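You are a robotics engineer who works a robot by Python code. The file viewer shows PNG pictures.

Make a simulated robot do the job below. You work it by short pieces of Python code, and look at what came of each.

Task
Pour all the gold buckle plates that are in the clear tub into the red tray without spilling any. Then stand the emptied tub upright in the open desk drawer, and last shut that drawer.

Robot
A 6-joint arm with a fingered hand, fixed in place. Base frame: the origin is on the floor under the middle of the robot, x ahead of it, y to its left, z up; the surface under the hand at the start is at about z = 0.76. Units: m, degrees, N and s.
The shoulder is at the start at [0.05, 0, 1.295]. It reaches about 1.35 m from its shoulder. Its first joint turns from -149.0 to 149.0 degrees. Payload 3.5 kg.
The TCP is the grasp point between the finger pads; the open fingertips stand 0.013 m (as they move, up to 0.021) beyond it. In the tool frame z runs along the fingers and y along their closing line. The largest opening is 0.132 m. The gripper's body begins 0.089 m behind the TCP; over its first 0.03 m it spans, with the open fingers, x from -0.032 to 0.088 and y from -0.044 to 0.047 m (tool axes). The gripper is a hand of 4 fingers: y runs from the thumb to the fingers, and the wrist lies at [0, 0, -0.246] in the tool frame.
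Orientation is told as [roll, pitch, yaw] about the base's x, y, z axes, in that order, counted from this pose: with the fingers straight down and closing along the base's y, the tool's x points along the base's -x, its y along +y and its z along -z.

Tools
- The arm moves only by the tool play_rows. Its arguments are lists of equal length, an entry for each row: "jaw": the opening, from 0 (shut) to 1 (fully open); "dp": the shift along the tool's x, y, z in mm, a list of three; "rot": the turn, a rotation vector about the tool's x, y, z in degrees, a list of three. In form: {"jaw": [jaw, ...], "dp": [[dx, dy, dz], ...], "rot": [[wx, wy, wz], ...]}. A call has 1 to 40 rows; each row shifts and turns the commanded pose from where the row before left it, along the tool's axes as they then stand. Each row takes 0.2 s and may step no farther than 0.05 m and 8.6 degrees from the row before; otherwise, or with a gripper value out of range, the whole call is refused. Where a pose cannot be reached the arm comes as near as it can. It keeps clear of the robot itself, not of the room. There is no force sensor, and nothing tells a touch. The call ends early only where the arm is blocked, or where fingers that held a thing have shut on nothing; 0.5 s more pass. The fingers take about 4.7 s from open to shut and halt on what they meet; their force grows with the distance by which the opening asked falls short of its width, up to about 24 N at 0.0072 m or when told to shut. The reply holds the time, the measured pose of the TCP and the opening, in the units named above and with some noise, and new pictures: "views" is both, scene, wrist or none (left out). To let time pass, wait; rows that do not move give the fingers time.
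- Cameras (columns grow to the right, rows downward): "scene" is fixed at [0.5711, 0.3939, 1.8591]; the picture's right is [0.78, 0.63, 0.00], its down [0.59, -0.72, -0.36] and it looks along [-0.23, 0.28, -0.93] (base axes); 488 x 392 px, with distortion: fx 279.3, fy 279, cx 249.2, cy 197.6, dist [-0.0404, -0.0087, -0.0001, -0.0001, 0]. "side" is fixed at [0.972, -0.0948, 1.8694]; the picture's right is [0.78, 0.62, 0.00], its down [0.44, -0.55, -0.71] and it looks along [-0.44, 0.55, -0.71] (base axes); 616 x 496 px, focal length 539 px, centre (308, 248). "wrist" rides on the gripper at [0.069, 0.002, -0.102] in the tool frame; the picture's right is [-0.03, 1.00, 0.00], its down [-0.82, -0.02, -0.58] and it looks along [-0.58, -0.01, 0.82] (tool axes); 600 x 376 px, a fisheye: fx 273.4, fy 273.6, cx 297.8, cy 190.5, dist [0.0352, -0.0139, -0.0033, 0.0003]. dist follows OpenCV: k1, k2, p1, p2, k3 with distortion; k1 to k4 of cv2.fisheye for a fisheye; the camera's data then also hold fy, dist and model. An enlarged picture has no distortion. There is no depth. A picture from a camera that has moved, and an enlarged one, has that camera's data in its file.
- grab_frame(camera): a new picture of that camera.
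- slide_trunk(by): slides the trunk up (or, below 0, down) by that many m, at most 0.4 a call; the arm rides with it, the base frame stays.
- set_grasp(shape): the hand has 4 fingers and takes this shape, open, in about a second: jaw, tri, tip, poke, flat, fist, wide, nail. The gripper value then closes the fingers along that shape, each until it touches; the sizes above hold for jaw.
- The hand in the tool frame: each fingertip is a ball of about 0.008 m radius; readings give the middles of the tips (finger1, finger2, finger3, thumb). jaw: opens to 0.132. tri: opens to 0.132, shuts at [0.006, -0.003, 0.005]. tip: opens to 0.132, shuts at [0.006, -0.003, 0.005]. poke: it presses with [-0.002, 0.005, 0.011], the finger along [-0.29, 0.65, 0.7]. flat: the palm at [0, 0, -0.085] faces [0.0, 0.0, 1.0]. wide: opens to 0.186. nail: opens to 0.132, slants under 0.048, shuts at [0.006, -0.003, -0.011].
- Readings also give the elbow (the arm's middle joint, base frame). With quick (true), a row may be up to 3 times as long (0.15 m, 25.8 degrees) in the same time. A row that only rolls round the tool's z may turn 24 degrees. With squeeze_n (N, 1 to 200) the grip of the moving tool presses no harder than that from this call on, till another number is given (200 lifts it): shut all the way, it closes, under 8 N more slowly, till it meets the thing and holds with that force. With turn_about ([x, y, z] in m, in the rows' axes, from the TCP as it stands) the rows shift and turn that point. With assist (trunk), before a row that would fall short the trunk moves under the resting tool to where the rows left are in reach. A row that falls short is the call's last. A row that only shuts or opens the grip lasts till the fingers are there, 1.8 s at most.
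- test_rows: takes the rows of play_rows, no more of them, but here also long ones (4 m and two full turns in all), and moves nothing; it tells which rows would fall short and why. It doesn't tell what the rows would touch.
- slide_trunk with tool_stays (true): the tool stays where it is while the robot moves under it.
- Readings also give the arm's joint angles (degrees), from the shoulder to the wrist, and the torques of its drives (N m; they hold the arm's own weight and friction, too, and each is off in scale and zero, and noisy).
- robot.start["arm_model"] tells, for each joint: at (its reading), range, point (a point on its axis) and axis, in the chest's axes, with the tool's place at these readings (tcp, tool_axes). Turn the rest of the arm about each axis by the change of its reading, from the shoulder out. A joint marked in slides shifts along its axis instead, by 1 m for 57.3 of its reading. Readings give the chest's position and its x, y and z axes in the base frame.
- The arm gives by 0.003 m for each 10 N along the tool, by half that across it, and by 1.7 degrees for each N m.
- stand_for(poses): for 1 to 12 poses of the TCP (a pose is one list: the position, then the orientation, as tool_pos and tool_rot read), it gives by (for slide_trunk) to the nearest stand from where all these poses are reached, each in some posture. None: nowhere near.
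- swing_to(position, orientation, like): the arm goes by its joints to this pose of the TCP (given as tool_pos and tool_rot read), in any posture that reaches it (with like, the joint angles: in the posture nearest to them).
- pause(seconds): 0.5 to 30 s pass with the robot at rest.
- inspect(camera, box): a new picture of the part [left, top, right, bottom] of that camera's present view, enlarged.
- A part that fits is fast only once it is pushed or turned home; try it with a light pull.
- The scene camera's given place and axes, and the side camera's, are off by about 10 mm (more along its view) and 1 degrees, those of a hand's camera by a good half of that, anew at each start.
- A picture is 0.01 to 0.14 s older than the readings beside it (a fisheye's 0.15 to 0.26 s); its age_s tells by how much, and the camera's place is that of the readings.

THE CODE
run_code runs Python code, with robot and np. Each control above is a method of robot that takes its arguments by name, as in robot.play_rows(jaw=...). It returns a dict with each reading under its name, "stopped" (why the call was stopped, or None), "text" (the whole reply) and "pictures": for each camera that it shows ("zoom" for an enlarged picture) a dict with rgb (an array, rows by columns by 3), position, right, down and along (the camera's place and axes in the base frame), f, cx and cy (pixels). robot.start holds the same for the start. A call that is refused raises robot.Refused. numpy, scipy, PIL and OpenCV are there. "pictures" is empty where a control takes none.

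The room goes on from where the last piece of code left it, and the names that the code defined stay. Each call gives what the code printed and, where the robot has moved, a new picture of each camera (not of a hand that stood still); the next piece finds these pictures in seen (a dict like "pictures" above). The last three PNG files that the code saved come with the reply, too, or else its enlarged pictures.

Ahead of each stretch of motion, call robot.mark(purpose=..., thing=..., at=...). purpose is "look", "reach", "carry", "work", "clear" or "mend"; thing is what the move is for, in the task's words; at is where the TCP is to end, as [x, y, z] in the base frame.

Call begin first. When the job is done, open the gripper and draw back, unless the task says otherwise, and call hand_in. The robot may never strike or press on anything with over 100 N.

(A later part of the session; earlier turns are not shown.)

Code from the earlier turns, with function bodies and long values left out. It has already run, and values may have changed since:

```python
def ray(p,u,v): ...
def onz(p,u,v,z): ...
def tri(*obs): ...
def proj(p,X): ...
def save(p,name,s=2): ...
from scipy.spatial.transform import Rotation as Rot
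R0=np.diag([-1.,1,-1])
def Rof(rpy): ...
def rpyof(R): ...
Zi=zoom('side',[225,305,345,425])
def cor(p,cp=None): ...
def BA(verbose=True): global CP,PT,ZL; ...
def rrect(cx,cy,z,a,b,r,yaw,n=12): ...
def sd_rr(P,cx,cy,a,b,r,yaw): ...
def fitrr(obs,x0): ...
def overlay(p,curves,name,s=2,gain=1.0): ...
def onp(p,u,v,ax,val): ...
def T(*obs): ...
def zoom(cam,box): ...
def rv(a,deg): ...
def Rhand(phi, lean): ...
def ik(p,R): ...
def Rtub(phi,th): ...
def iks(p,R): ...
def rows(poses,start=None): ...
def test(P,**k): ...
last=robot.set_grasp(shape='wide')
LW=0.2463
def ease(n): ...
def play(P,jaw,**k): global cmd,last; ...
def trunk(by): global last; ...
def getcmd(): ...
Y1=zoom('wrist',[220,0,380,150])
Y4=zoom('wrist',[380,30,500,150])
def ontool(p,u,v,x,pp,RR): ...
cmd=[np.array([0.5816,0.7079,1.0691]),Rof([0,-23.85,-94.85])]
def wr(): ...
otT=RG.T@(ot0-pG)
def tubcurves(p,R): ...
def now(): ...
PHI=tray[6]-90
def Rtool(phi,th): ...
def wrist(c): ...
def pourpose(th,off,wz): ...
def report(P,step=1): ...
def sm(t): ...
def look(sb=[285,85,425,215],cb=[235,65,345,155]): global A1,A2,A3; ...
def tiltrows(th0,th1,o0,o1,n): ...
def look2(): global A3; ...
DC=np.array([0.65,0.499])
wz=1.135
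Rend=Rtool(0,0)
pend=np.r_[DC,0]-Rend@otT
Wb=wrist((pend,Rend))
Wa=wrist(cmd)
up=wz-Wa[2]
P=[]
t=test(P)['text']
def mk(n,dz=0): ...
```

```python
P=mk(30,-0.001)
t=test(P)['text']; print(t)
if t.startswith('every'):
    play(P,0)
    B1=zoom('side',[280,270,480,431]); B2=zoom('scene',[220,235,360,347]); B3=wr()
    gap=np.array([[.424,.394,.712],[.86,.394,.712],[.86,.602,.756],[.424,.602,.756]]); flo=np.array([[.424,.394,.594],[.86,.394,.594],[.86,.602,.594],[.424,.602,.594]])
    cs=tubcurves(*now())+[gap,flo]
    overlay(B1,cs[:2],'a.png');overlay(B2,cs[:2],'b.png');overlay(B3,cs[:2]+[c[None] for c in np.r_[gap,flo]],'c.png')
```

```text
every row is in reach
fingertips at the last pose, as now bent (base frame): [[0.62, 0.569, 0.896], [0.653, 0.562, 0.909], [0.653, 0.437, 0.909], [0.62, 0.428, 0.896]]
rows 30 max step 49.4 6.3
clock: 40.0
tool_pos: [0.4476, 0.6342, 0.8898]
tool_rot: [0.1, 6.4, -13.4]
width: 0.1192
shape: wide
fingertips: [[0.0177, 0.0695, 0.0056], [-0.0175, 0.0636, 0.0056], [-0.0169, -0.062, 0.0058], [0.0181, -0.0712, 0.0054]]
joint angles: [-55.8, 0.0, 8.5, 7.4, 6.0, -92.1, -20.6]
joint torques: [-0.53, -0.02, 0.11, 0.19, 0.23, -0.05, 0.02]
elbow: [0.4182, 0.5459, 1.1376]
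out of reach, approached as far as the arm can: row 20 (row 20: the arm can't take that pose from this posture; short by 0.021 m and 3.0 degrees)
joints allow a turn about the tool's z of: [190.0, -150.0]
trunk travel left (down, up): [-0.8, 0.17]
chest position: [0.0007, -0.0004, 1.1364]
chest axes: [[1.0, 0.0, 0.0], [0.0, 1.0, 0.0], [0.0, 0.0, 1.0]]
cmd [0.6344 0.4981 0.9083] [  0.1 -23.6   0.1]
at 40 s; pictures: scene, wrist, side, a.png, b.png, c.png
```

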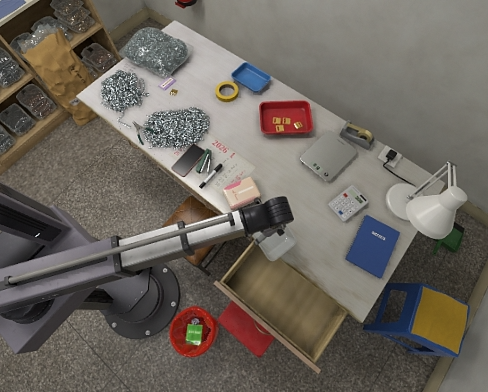

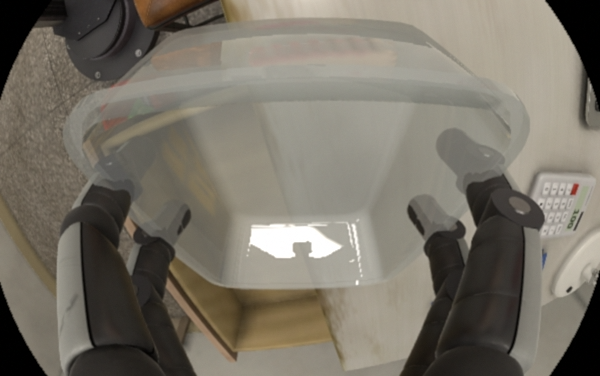

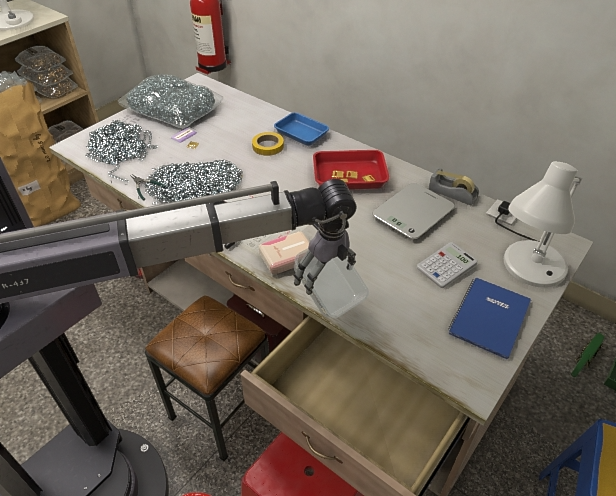

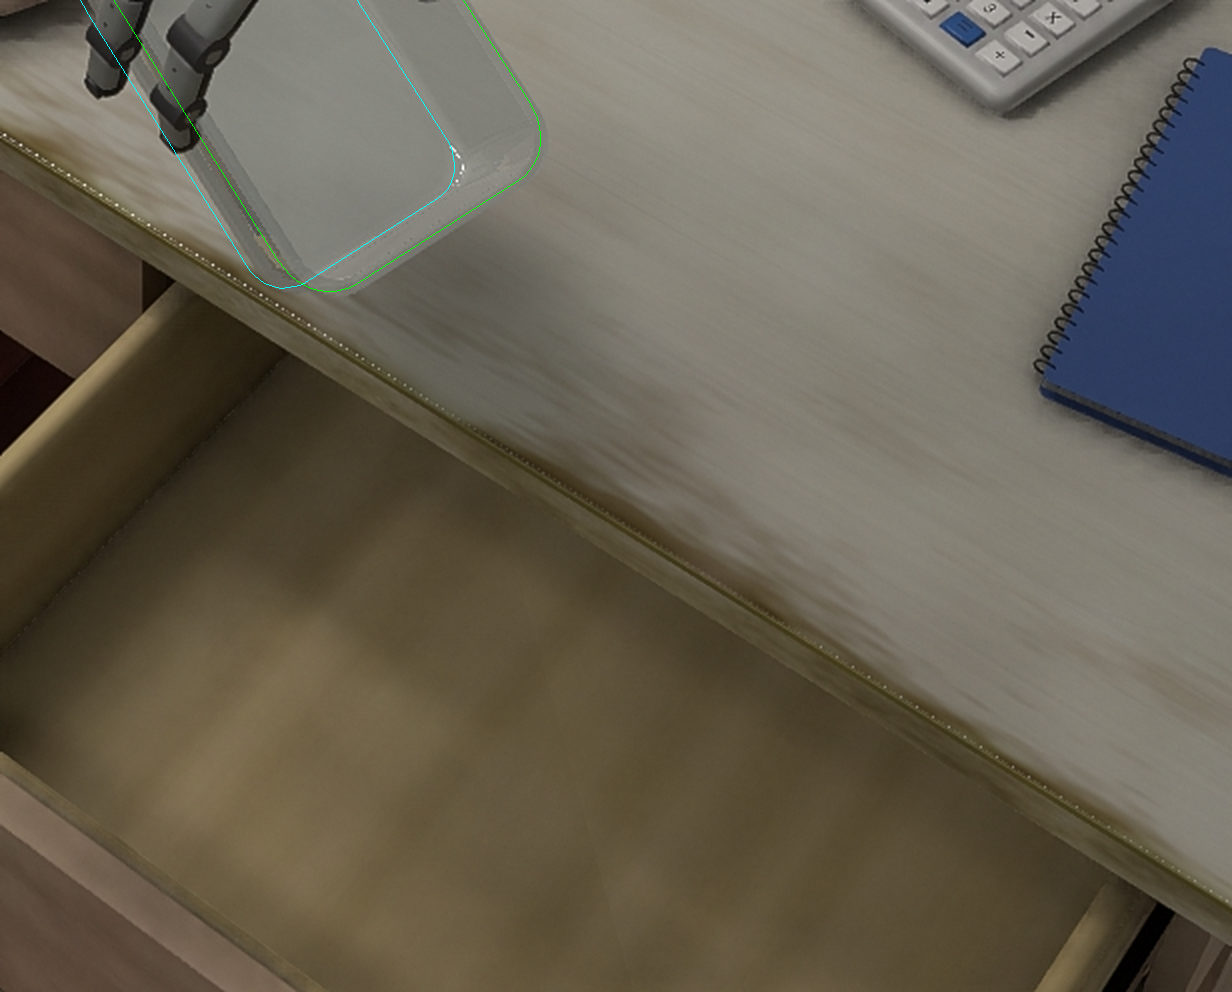

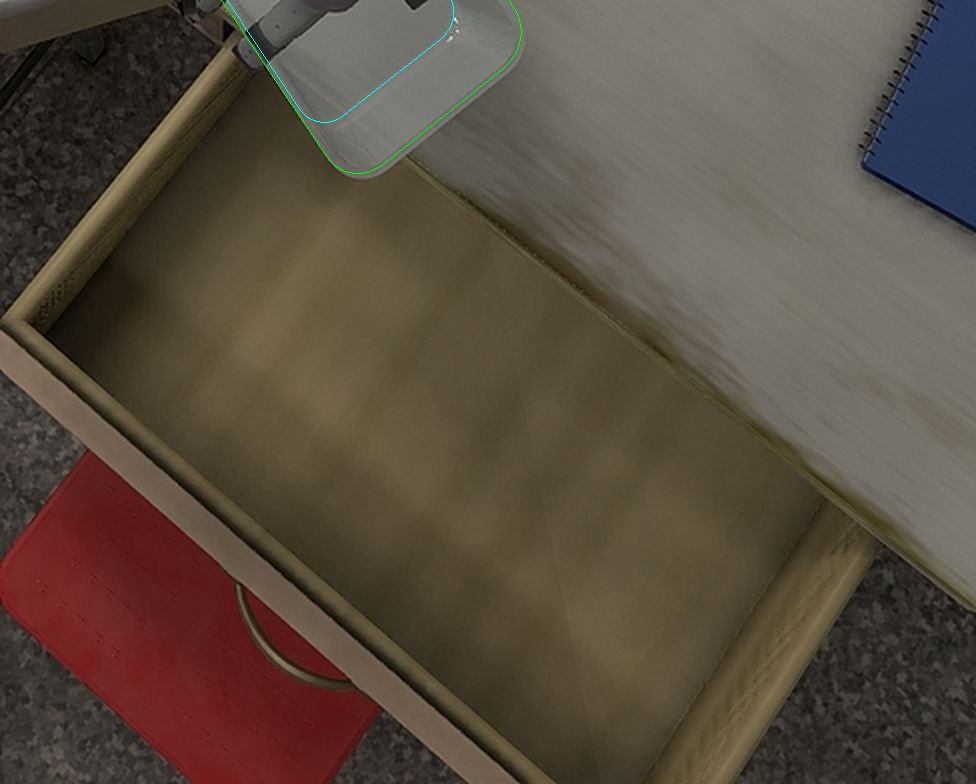

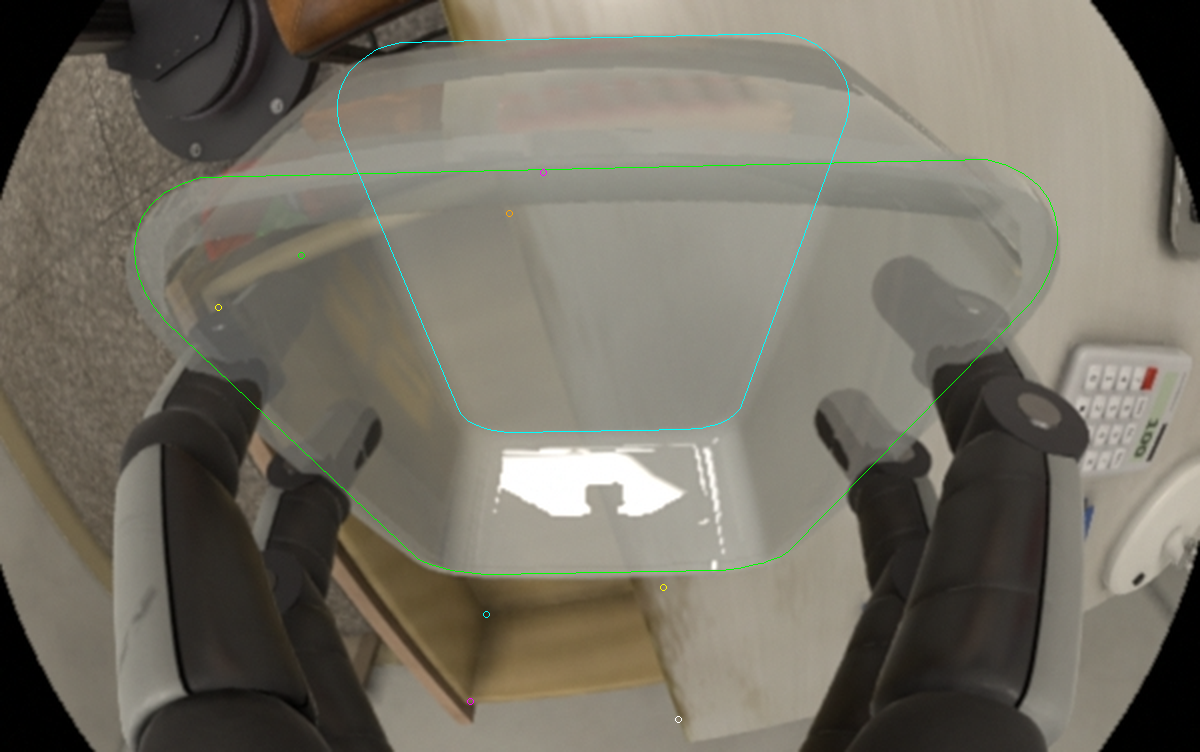

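```python
cmd=list(now()); getcmd()
def mk2(n,dz):
    Wa=wrist(cmd); Wb2=np.r_[Wb[:2],Wa[2]]; w=Rot.from_matrix(cmd[1].T@Rend).as_rotvec(); P=[]
    for s in ease(n):
        R=cmd[1]@Rot.from_rotvec(w*s).as_matrix(); P.append((Wa+(Wb2-Wa)*s+LW*R[:,2]+[0,0,dz],R))
    return P
for dz in np.arange(-0.004,0.0041,0.0005):
    print(round(dz,4),test(mk2(11,dz))['text'].split('\n')[0][:130])
```

```text
every row is in reach
fingertips at the last pose, as now bent (base frame): [[0.448, 0.705, 0.889], [0.481, 0.69, 0.884], [0.452, 0.568, 0.884], [0.415, 0.568, 0.889]]
TCP from tips [0.4499 0.6325 0.892 ] cmd [0.4476 0.6342 0.8898]
-0.004 would fall short: row 1 (row 1: the arm can't take that pose from this posture; short by 0.006 m and 1.0 degrees; no clear posture
-0.0035 would fall short: row 1 (row 1: the arm can't take that pose from this posture; short by 0.005 m and 0.0 degrees; no clear posture
-0.003 would fall short: row 1 (row 1: the arm can't take that pose from this posture; short by 0.005 m and 0.0 degrees; no clear posture
-0.0025 would fall short: row 1 (row 1: the arm can't take that pose from this posture; short by 0.004 m and 0.0 degrees; another posture 
-0.002 every row is in reach
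-0.0015 every row is in reach
-0.001 every row is in reach
-0.0005 every row is in reach
0.0 every row is in reach
0.0005 every row is in reach
0.001 every row is in reach
0.0015 every row is in reach
0.002 would fall short: row 2 (row 2: the arm can't take that pose from this posture; short by 0.008 m and 1.0 degrees; no clear posture
0.0025 would fall short: row 2 (row 2: the arm can't take that pose from this posture; short by 0.015 m and 2.0 degrees; no clear posture
0.003 would fall short: row 1 (row 1: the arm can't take that pose from this posture; short by 0.004 m and 0.0 degrees; no clear posture
0.0035 would fall short: row 1 (row 1: the arm can't take that pose from this posture; short by 0.004 m and 0.0 degrees; no clear posture
0.004 would fall short: row 1 (row 1: the arm can't take that pose from this posture; short by 0.005 m and 0.0 degrees; no clear posture
at 40 s; pictures: scene, wrist, side
```

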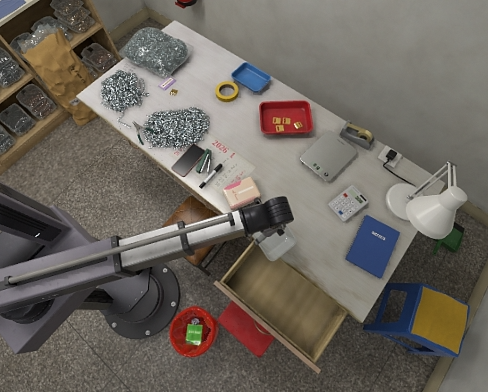

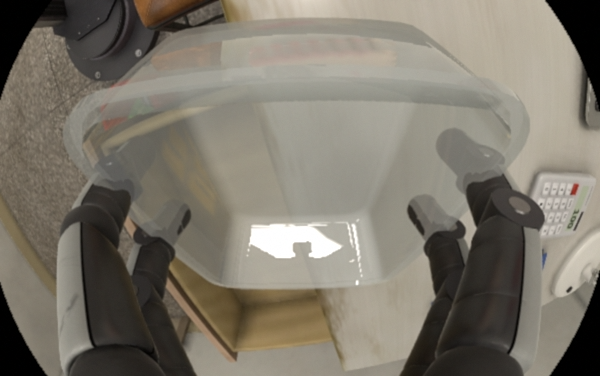

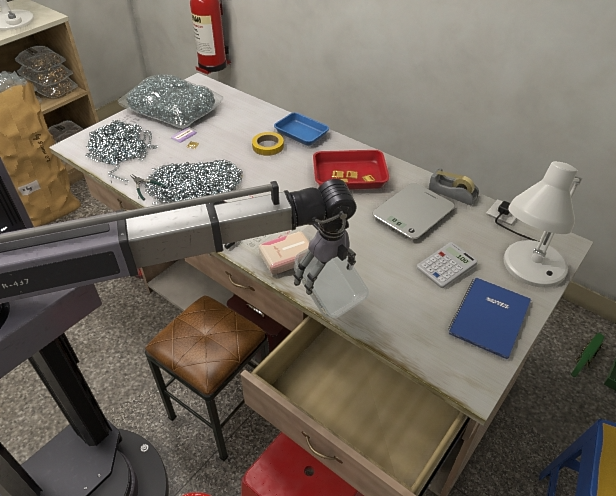

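```python
cmd[0]=np.array([0.4495,0.633,0.8905])
P=mk2(10,-0.00025)
t=test(P)['text']; print(t)
robot.mark(purpose='carry',thing='emptied tub to the open desk drawer',at=[0.634,0.498,0.635])
if t.startswith('every'):
    play(P,0)
    B1=zoom('side',[280,270,480,431]); B2=zoom('scene',[220,235,360,347]); B3=wr()
    cs=tubcurves(*now())
    ed=[np.array([[x,.602,.756]]) for x in np.arange(.5,.92,.05)]+[np.array([[x,.394,.712]]) for x in np.arange(.5,.87,.05)]
    overlay(B1,cs[:2],'a.png');overlay(B2,cs[:2],'b.png');overlay(B3,cs[:2]+ed+[flo[1][None]],'c.png')
```

```text
every row is in reach
fingertips at the last pose, as now bent (base frame): [[0.62, 0.568, 0.899], [0.654, 0.561, 0.912], [0.654, 0.436, 0.912], [0.621, 0.427, 0.898]]
rows 10 max step 35.9 5.1
clock: 42.6
tool_pos: [0.634, 0.4976, 0.9099]
tool_rot: [0.4, -23.7, 0.1]
width: 0.1192
shape: wide
fingertips: [[0.0177, 0.0695, 0.0056], [-0.0175, 0.0636, 0.0056], [-0.0169, -0.062, 0.0058], [0.0181, -0.0712, 0.0054]]
joint angles: [-45.6, 0.0, 6.6, 5.6, -17.1, -73.4, -42.1]
joint torques: [-0.05, -0.02, 0.06, 0.05, -0.53, 0.23, 0.01]
elbow: [0.4624, 0.4264, 1.1357]
joints allow a turn about the tool's z of: [210.0, -130.0]
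trunk travel left (down, up): [-0.8, 0.17]
chest position: [0.0007, -0.0004, 1.1365]
chest axes: [[1.0, 0.0, 0.0], [0.0, 1.0, 0.0], [0.0, 0.0, 1.0]]
cmd [0.6344 0.4981 0.9093] [  0.1 -23.6   0.1]
at 43 s; pictures: scene, wrist, side, a.png, b.png, c.png
```

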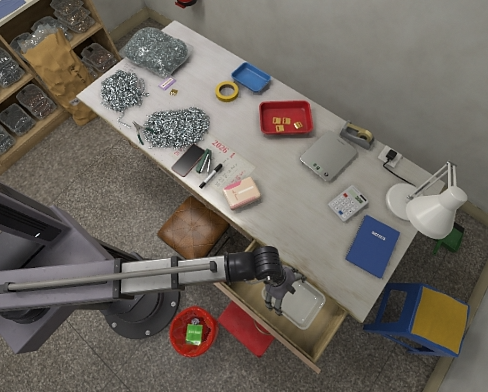

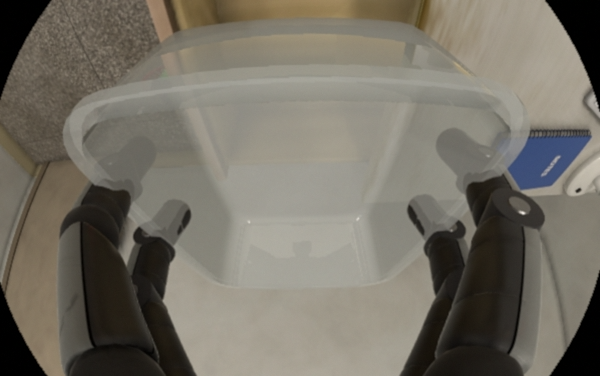

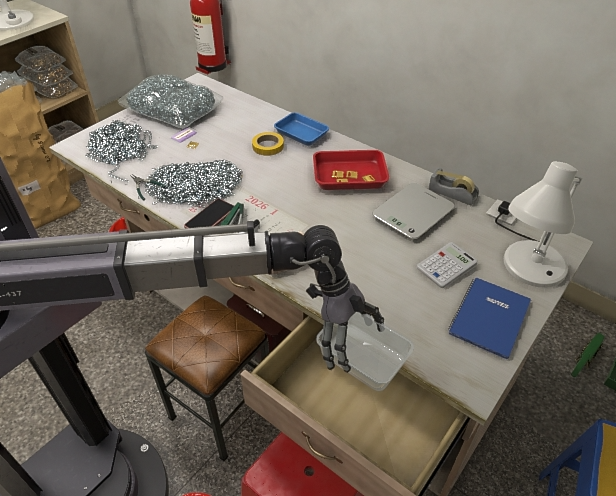

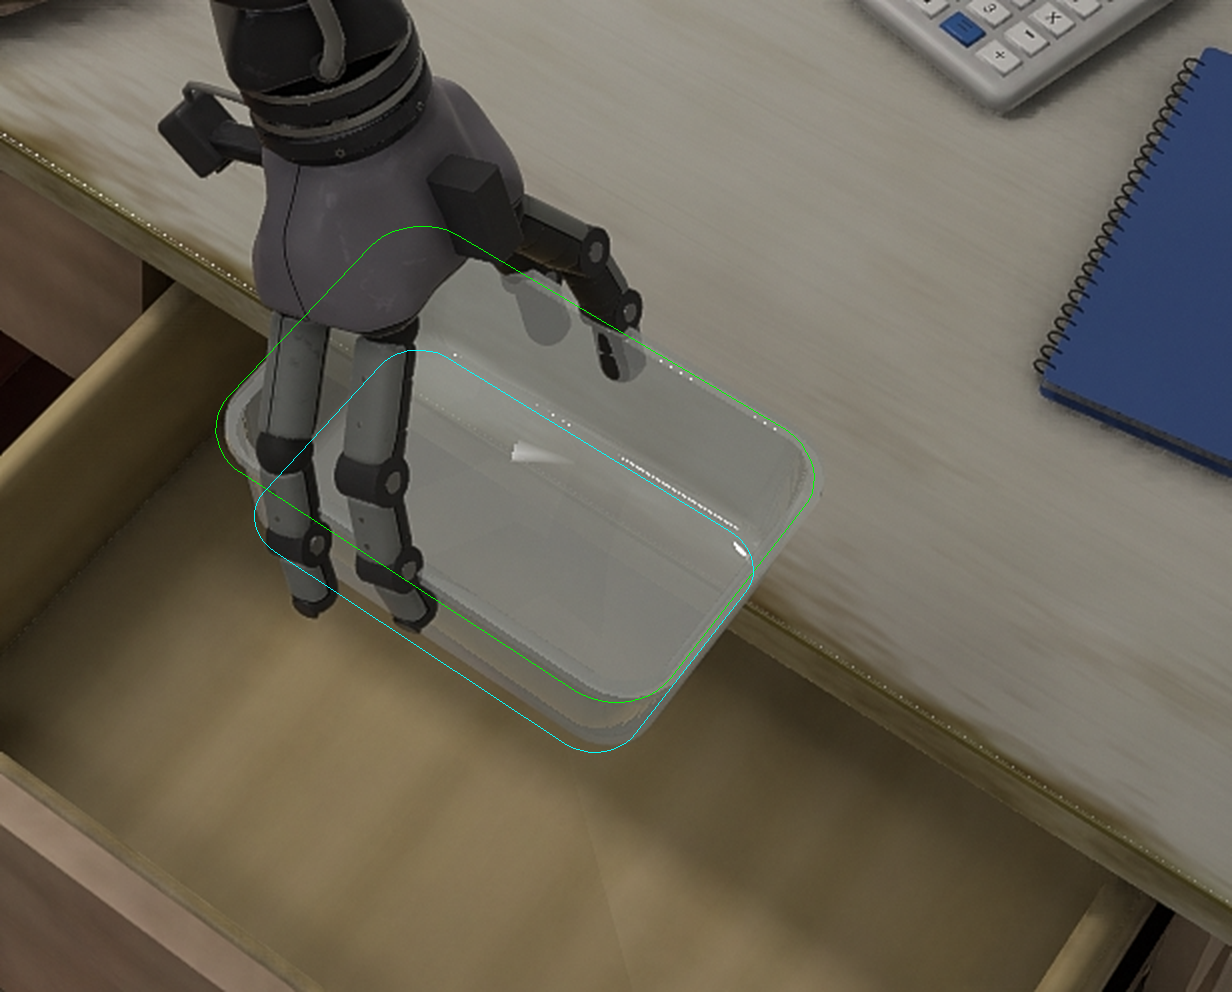

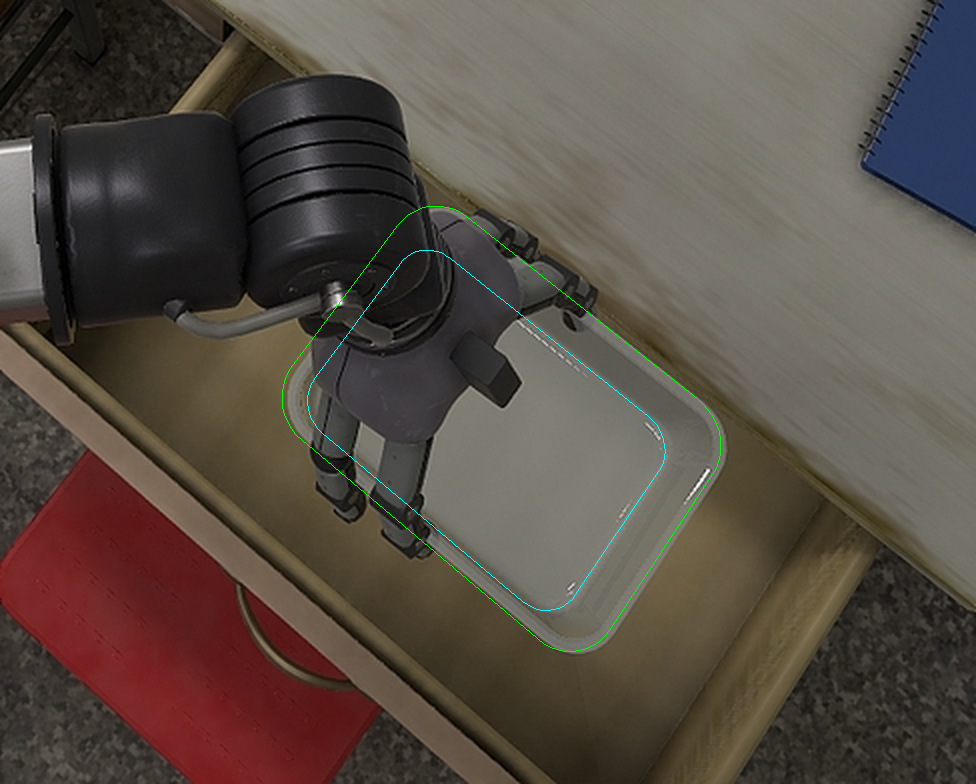

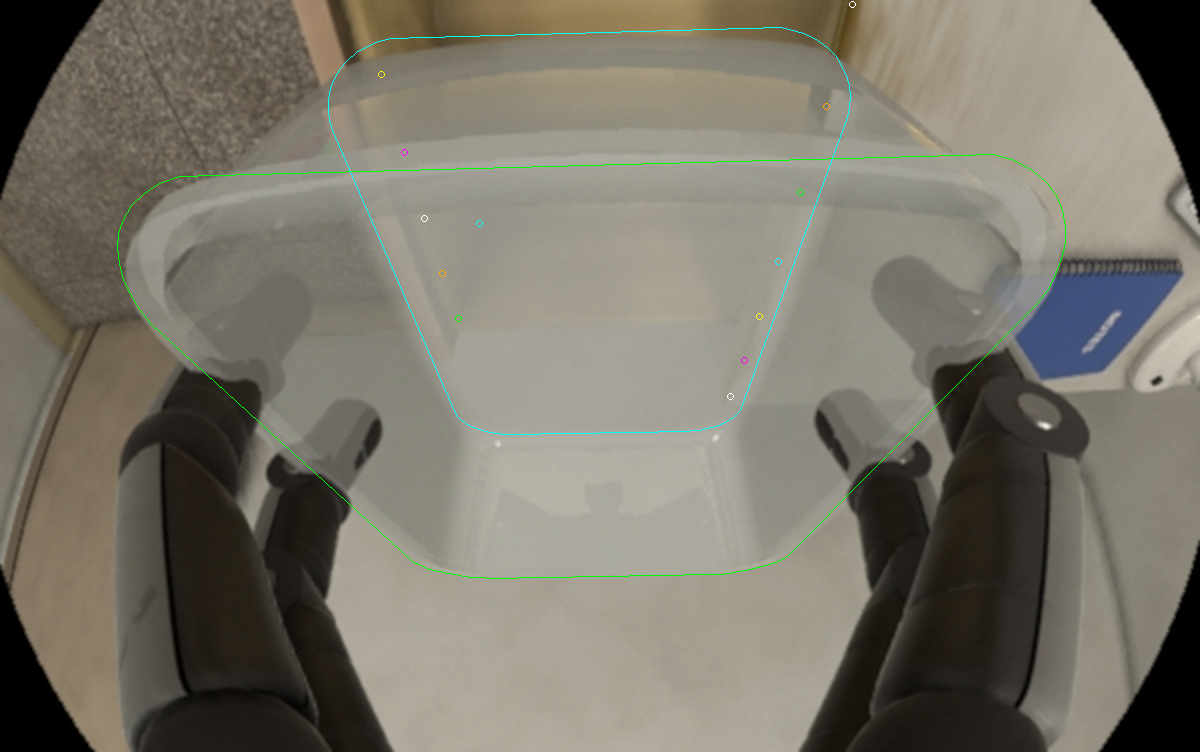

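```python
robot.mark(purpose='carry',thing='emptied tub into the open desk drawer',at=[0.634,0.498,0.633])
trunk(-0.2765)
B1=zoom('side',[260,320,440,465]); B2=zoom('scene',[220,235,360,347]); B3=wr()
cs=tubcurves(*now())
overlay(B1,[],'a.png',gain=1.5);overlay(B2,[],'b.png',gain=1.5);overlay(B3,cs[:2]+[np.array([[x,.394,.594]]) for x in np.arange(.56,.87,.05)],'c.png',gain=1.2)
```

```text
clock: 46.2
tool_pos: [0.6357, 0.4972, 0.6327]
tool_rot: [0.4, -23.8, 0.1]
width: 0.1192
shape: wide
fingertips: [[0.0177, 0.0695, 0.0056], [-0.0175, 0.0636, 0.0056], [-0.0169, -0.062, 0.0058], [0.0181, -0.0712, 0.0054]]
joint angles: [-45.6, 0.0, 6.7, 5.7, -17.1, -73.4, -42.1]
joint torques: [-0.13, -0.03, 0.34, 0.45, -0.42, 0.2, -0.01]
elbow: [0.4683, 0.4217, 0.8589]
trunk travel left (down, up): [-0.524, 0.446]
chest position: [0.0003, -0.0008, 0.8574]
chest axes: [[1.0, 0.0, 0.0], [0.0, 1.0, 0.0], [0.0, 0.0, 1.0]]
cmd [0.6344 0.4981 0.6328] [  0.1 -23.6   0.1]
at 46 s; pictures: scene, wrist, side, a.png, b.png, c.png
```

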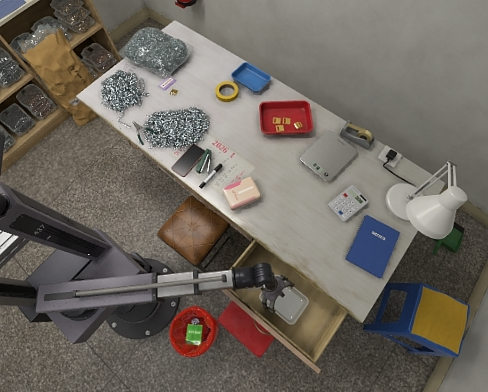

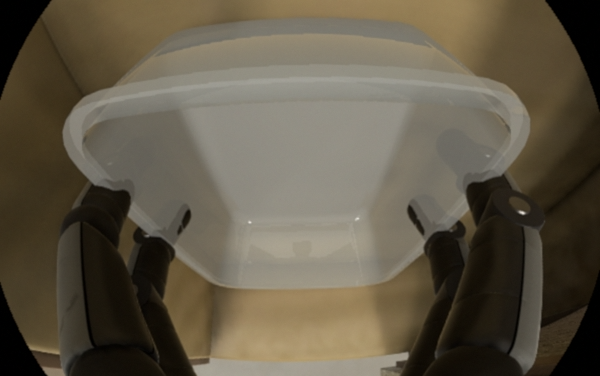

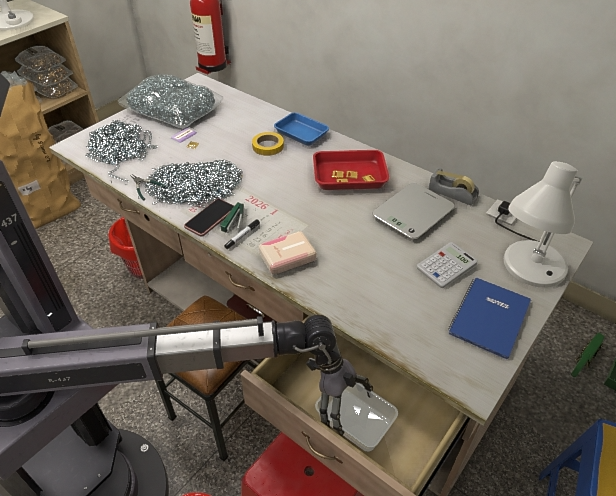

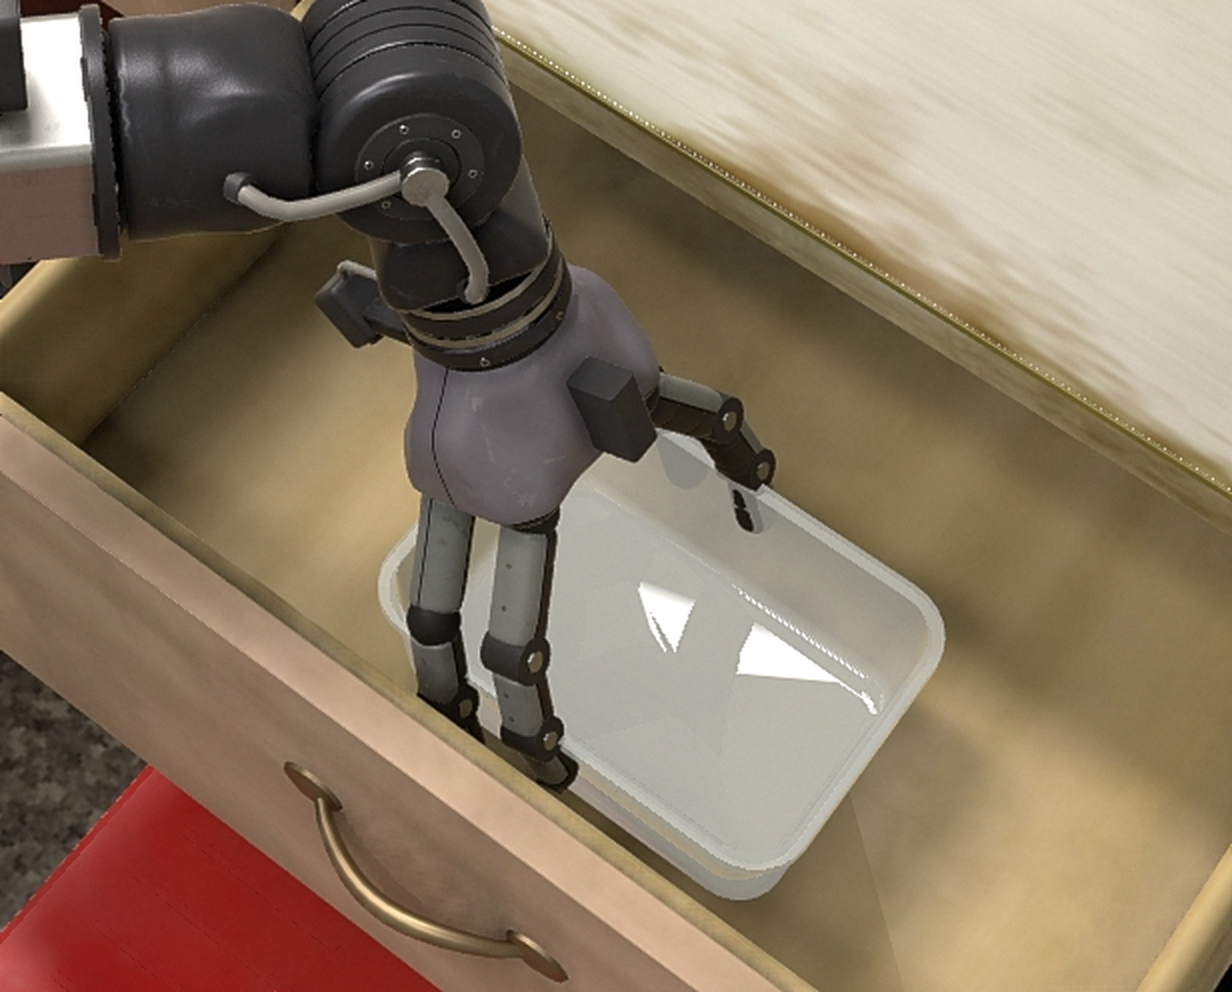

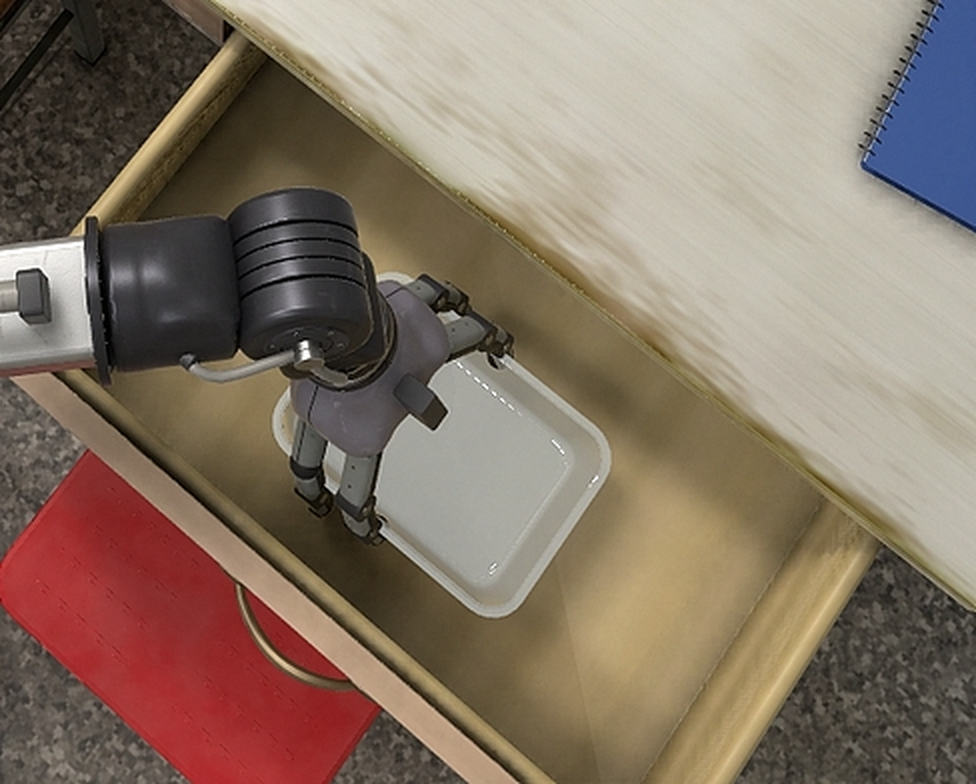

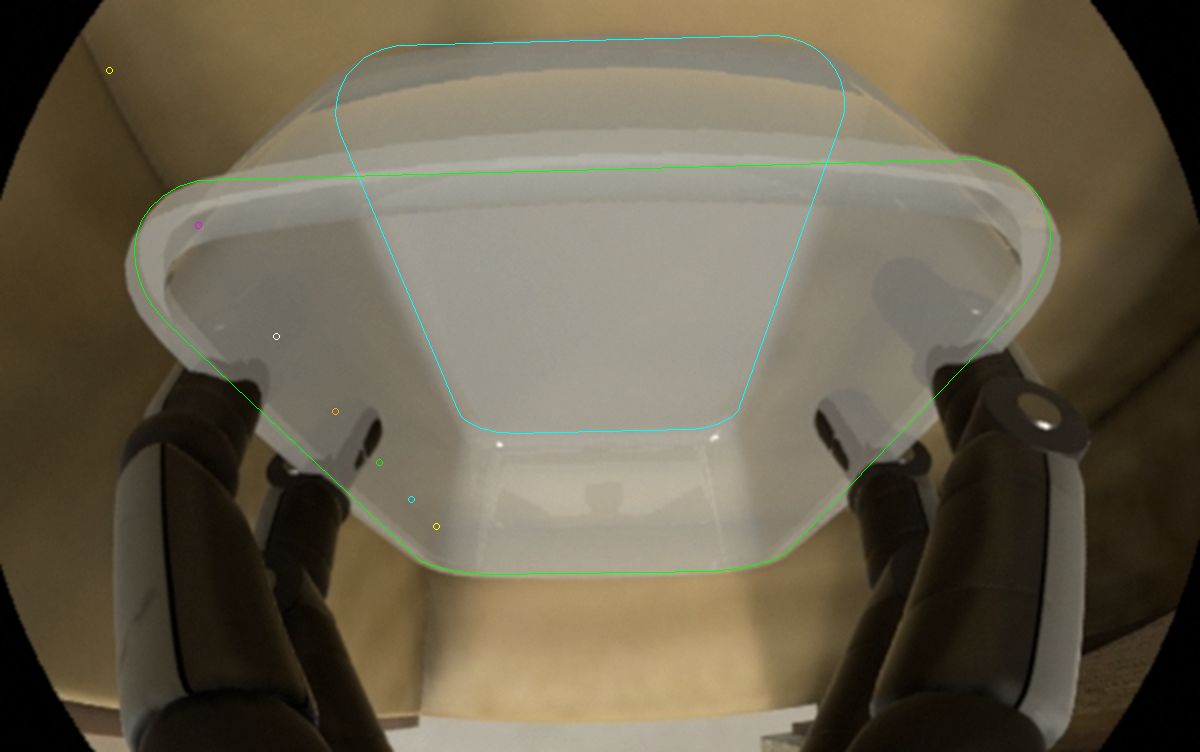

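```python
robot.mark(purpose='clear',thing='emptied tub',at=[0.634,0.498,0.758])
play([tuple(cmd)]*2,0.775)
if last['width']>0.138:
    trunk(0.125)
B1=zoom('side',[260,320,440,465]); B2=zoom('scene',[220,235,360,347])
overlay(B1,[],'a.png',s=1,gain=1.5);overlay(B2,[],'b.png',s=1,gain=1.5)
B4=zoom('side',[420,390,520,470]);overlay(B4,[],'c.png',s=2,gain=1.7)
print('neighbour face',onp(Zi,383,28,0,0.394),onp(Zi,383,63,0,0.394))
```

```text
rows 2 max step 0.0 0.0
clock: 48.0
tool_pos: [0.6356, 0.4971, 0.6327]
tool_rot: [0.3, -23.7, 0.1]
width: 0.1453
shape: wide
fingertips: [[0.0172, 0.0801, 0.0023], [-0.017, 0.0791, 0.0018], [-0.0185, -0.0795, 0.0016], [0.0182, -0.0795, 0.002]]
joint angles: [-45.6, 0.0, 6.7, 5.7, -17.1, -73.4, -42.1]
joint torques: [-0.02, -0.02, -0.1, 0.04, -0.41, 0.22, -0.01]
elbow: [0.4683, 0.4217, 0.8589]
joints allow a turn about the tool's z of: [210.0, -130.0]
trunk travel left (down, up): [-0.524, 0.446]
chest position: [0.0003, -0.0008, 0.8574]
chest axes: [[1.0, 0.0, 0.0], [0.0, 1.0, 0.0], [0.0, 0.0, 1.0]]
cmd [0.6344 0.4981 0.6328] [  0.1 -23.6   0.1]
clock: 50.0
tool_pos: [0.6348, 0.4994, 0.7578]
tool_rot: [0.3, -23.6, 0.1]
width: 0.1453
shape: wide
fingertips: [[0.0172, 0.0801, 0.0023], [-0.017, 0.0791, 0.0018], [-0.0185, -0.0795, 0.0016], [0.0182, -0.0795, 0.002]]
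joint angles: [-45.6, 0.0, 6.7, 5.7, -17.1, -73.4, -42.1]
joint torques: [-0.2, -0.01, -0.28, -0.3, -0.51, 0.27, 0.0]
elbow: [0.468, 0.4272, 0.9835]
trunk travel left (down, up): [-0.649, 0.321]
chest position: [-0.0004, 0.0004, 0.9831]
chest axes: [[1.0, 0.0, 0.0], [0.0, 1.0, 0.0], [0.0, 0.0, 1.0]]
cmd [0.6344 0.4981 0.7578] [  0.1 -23.6   0.1]
neighbour face [0.394  0.6137 0.7146] [0.394  0.6134 0.6777]
at 50 s; pictures: scene, wrist, side, a.png, b.png, c.png
```

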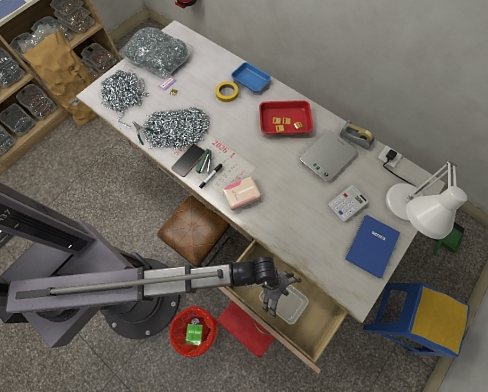

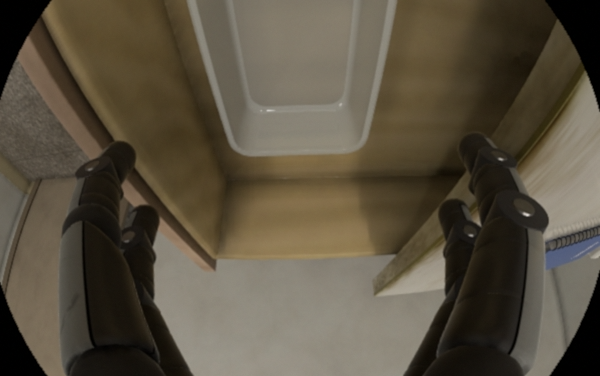

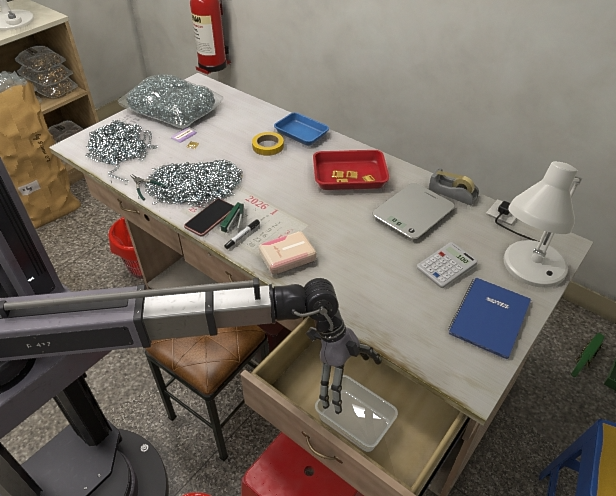

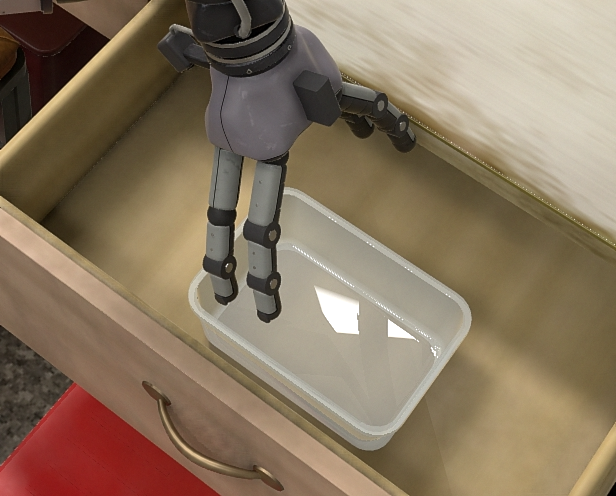

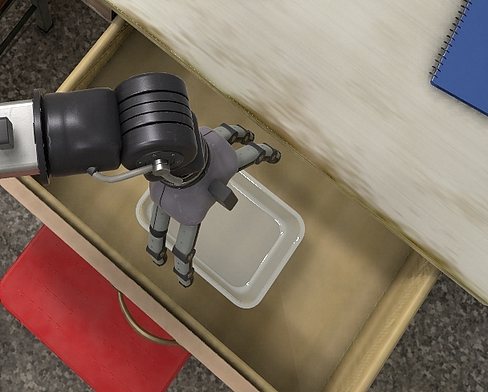

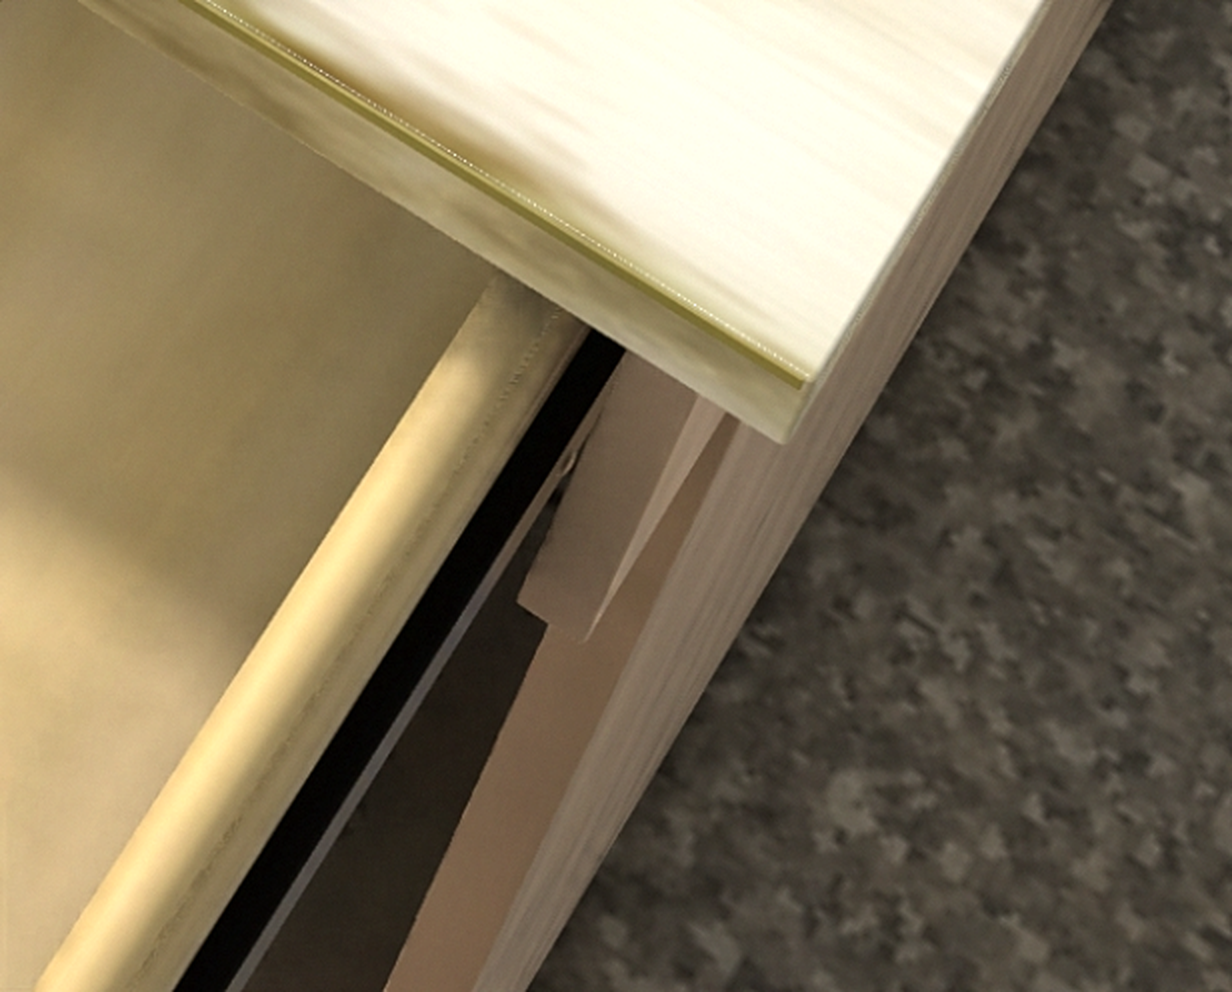

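```python
print('handle mounts',onp(B1,153,391,1,0.366),onp(B1,268,478,1,0.366),'arc',T((B1,190,452),(B2,137,329)))
Rp=Rhand(-90,-50); ft=np.array(last['fingertips'])
lead=(ft@Rp.T)[[0,3]].mean(0); print('lead tips offset',lead,ft@Rp.T)
cmd=[np.array([0.6348,0.4984,0.7578]),Rof([0.3,-23.65,0.1])]
Wa=wrist(cmd); pp=np.array([0.648,0.366-0.008-0.022-lead[1],0]); Wp=pp-LW*Rp[:,2]; Wp[2]=Wa[2]
w=Rot.from_matrix(cmd[1].T@Rp).as_rotvec(); print(np.degrees(np.linalg.norm(w)))
def mk3(n,dz):
    P=[]
    for s in ease(n):
        R=cmd[1]@Rot.from_rotvec(w*s).as_matrix(); P.append((Wa+(Wp-Wa)*s+LW*R[:,2]+[0,0,dz],R))
    return P
for p,R in mk3(20,0)[1::2]:
    tp=p+ft@R.T; print(p,'tip ymax %.3f zmin %.3f lean %.0f'%(tp[:,1].max(),tp[:,2].min(),np.degrees(np.arccos(-R[2,2]))),iks(p,R))
for dz in np.arange(-0.003,0.0031,0.001): print(round(dz,4),test(mk3(20,dz))['text'].split('\n')[0][:110])
print(test(mk3(20,0))['text'])
```

```text
handle mounts [0.598  0.366  0.6607] [0.6955 0.366  0.6612] arc (array([0.6464, 0.3453, 0.6683]), [0.0002143761578866122, 0.00021437615788667979])
lead tips offset [0.0003 0.013  0.0122] [[ 0.0801  0.0128  0.0117]
 [ 0.0791 -0.0095 -0.0142]
 [-0.0795 -0.0107 -0.0152]
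 [-0.0795  0.0132  0.0127]]
111.06427141709064
[0.6321 0.4919 0.7555] tip ymax 0.573 zmin 0.744 lean 22 az=45.0 r=0.691 wz=0.983 q5=-15.5 q6=-73.8 q7=-40.8
[0.6243 0.4743 0.75  ] tip ymax 0.556 zmin 0.735 lean 19 az=42.9 r=0.679 wz=0.983 q5=-10.7 q6=-74.7 q7=-37.4
[0.6135 0.4504 0.7449] tip ymax 0.532 zmin 0.726 lean 14 az=39.7 r=0.661 wz=0.983 q5=-3.1 q6=-75.9 q7=-32.2
[0.6032 0.4253 0.7447] tip ymax 0.502 zmin 0.723 lean 14 az=35.3 r=0.643 wz=0.983 q5=6.5 q6=-77.3 q7=-25.7
[0.5984 0.4019 0.7528] tip ymax 0.468 zmin 0.725 lean 21 az=30.2 r=0.627 wz=0.983 q5=17.2 q6=-78.5 q7=-18.4
[0.6024 0.3803 0.7688] tip ymax 0.433 zmin 0.740 lean 29 az=24.9 r=0.617 wz=0.983 q5=27.6 q6=-79.6 q7=-10.9
[0.6146 0.3598 0.7889] tip ymax 0.397 zmin 0.763 lean 38 az=20.0 r=0.612 wz=0.983 q5=36.7 q6=-80.2 q7=-3.6
[0.6303 0.3413 0.8076] tip ymax 0.365 zmin 0.787 lean 44 az=16.0 r=0.611 wz=0.983 q5=43.6 q6=-80.4 q7=2.6
[0.6431 0.3279 0.8205] tip ymax 0.344 zmin 0.804 lean 49 az=13.5 r=0.612 wz=0.983 q5=47.9 q6=-80.4 q7=6.7
[0.648  0.323  0.8251] tip ymax 0.336 zmin 0.810 lean 50 az=12.7 r=0.613 wz=0.983 q5=49.3 q6=-80.3 q7=8.2
-0.003 would fall short: row 1, 2, 3, 4, 5, 6, 7, 8, 9, 10 (row 1: the arm can't take that pose from this posture; sh
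-0.002 every row is in reach
-0.001 every row is in reach
0.0 every row is in reach
0.001 every row is in reach
0.002 would fall short: row 12, 13, 14, 15, 16, 17, 19 (row 12: the arm can't take that pose from this posture; shor
0.003 would fall short: row 2, 3, 4, 6, 7, 8, 9, 10, 11, 12, 13, 14, 15, 16, 17, 18, 19, 20 (row 2: the arm can't ta
every row is in reach
fingertips at the last pose, as now bent (base frame): [[0.729, 0.336, 0.838], [0.729, 0.312, 0.81], [0.569, 0.312, 0.811], [0.569, 0.336, 0.838]]
at 50 s; pictures: scene, wrist, side
```

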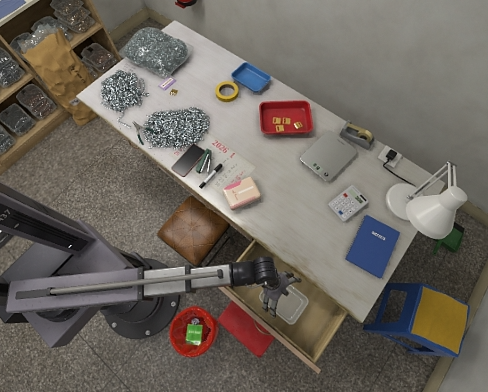

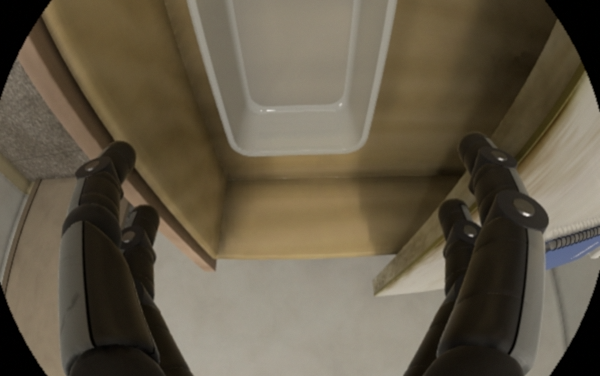

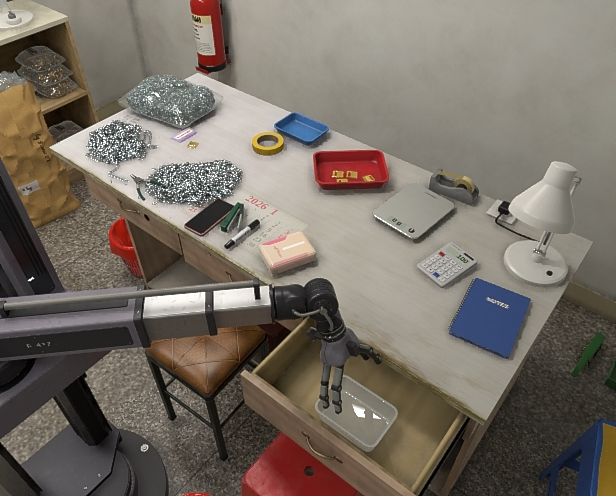

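```python
def Rl(psi,b,yaw): return rv([np.sin(np.radians(psi)),-np.cos(np.radians(psi)),0],b)@rv([0,0,1],yaw)@R0
print(np.abs(Rl(90,50,-90)-Rp).max(),np.abs(Rl(0,23.65,0)-cmd[1]).max())
d0=Rot.from_matrix(Rl(0,23.65,0).T@cmd[1]).as_rotvec()
def mk4(n,dz):
    P=[]
    for s in ease(n):
        R=Rl(90*s,23.65+26.35*(1-(1-s)**3),-90*s)@Rot.from_rotvec(d0*(1-s)).as_matrix()
        p=cmd[0]+(pp-cmd[0])*s; p[2]=Wa[2]+LW*R[2,2]+dz; P.append((p,R))
    return P
P=mk4(22,-0.0005)
for p,R in P[1::2]:
    tp=p+ft@R.T; print(p,'tip ymax %.3f zmin %.3f lean %.0f'%(tp[:,1].max(),tp[:,2].min(),np.degrees(np.arccos(-R[2,2]))),iks(p,R))
dp,rot=rows(P); print(np.linalg.norm(dp,axis=1).max(),np.linalg.norm(rot,axis=1).max())
for dz in np.arange(-0.003,0.0031,0.001): print(round(dz,4),test(mk4(22,dz))['text'].split('\n')[0][:110])
```

```text
2.1700272949088276e-16 0.005936082215388632
[0.6351 0.4948 0.7601] tip ymax 0.576 zmin 0.748 lean 25 az=45.6 r=0.686 wz=0.983 q5=-17.8 q6=-71.8 q7=-39.9
[0.6358 0.4845 0.7686] tip ymax 0.566 zmin 0.748 lean 30 az=45.2 r=0.66 wz=0.983 q5=-19.0 q6=-67.0 q7=-34.0
[0.6371 0.4681 0.7817] tip ymax 0.549 zmin 0.747 lean 35 az=43.6 r=0.622 wz=0.983 q5=-18.1 q6=-59.3 q7=-26.0
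[0.6387 0.4471 0.7966] tip ymax 0.521 zmin 0.747 lean 41 az=40.2 r=0.582 wz=0.983 q5=-11.5 q6=-50.5 q7=-19.5
[0.6405 0.4232 0.8096] tip ymax 0.484 zmin 0.750 lean 45 az=34.7 r=0.552 wz=0.983 q5=4.0 q6=-44.9 q7=-18.5
[0.6423 0.3982 0.8183] tip ymax 0.442 zmin 0.757 lean 48 az=28.1 r=0.542 wz=0.983 q5=23.7 q6=-46.9 q7=-20.0
[0.6441 0.3743 0.8227] tip ymax 0.404 zmin 0.765 lean 49 az=22.0 r=0.551 wz=0.983 q5=37.8 q6=-55.4 q7=-16.5
[0.6457 0.3532 0.8242] tip ymax 0.374 zmin 0.780 lean 50 az=17.5 r=0.572 wz=0.983 q5=44.8 q6=-65.3 q7=-8.3
[0.647  0.3369 0.8246] tip ymax 0.353 zmin 0.795 lean 50 az=14.6 r=0.593 wz=0.983 q5=47.9 q6=-73.5 q7=0.1
[0.6477 0.3265 0.8246] tip ymax 0.340 zmin 0.806 lean 50 az=13.1 r=0.608 wz=0.983 q5=49.0 q6=-78.6 q7=6.1
[0.648  0.323  0.8246] tip ymax 0.336 zmin 0.809 lean 50 az=12.7 r=0.613 wz=0.983 q5=49.3 q6=-80.3 q7=8.2
13.677126342912826 9.761904974440183
-0.003 would fall short: row 3, 4, 5, 6, 7 (row 3: the arm can't take that pose from this posture; short by 0.004 m a
-0.002 every row is in reach
-0.001 every row is in reach
0.0 every row is in reach
0.001 every row is in reach
0.002 would fall short: row 12, 13, 14, 15, 17, 18, 19, 20 (row 12: the arm can't take that pose from this posture; 
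0.003 would fall short: row 1, 2, 3, 4, 8, 10, 11, 12, 13, 14, 15, 16, 17, 18, 19, 20, 21, 22 (row 1: the arm can't
at 50 s; pictures: scene, wrist, side
```

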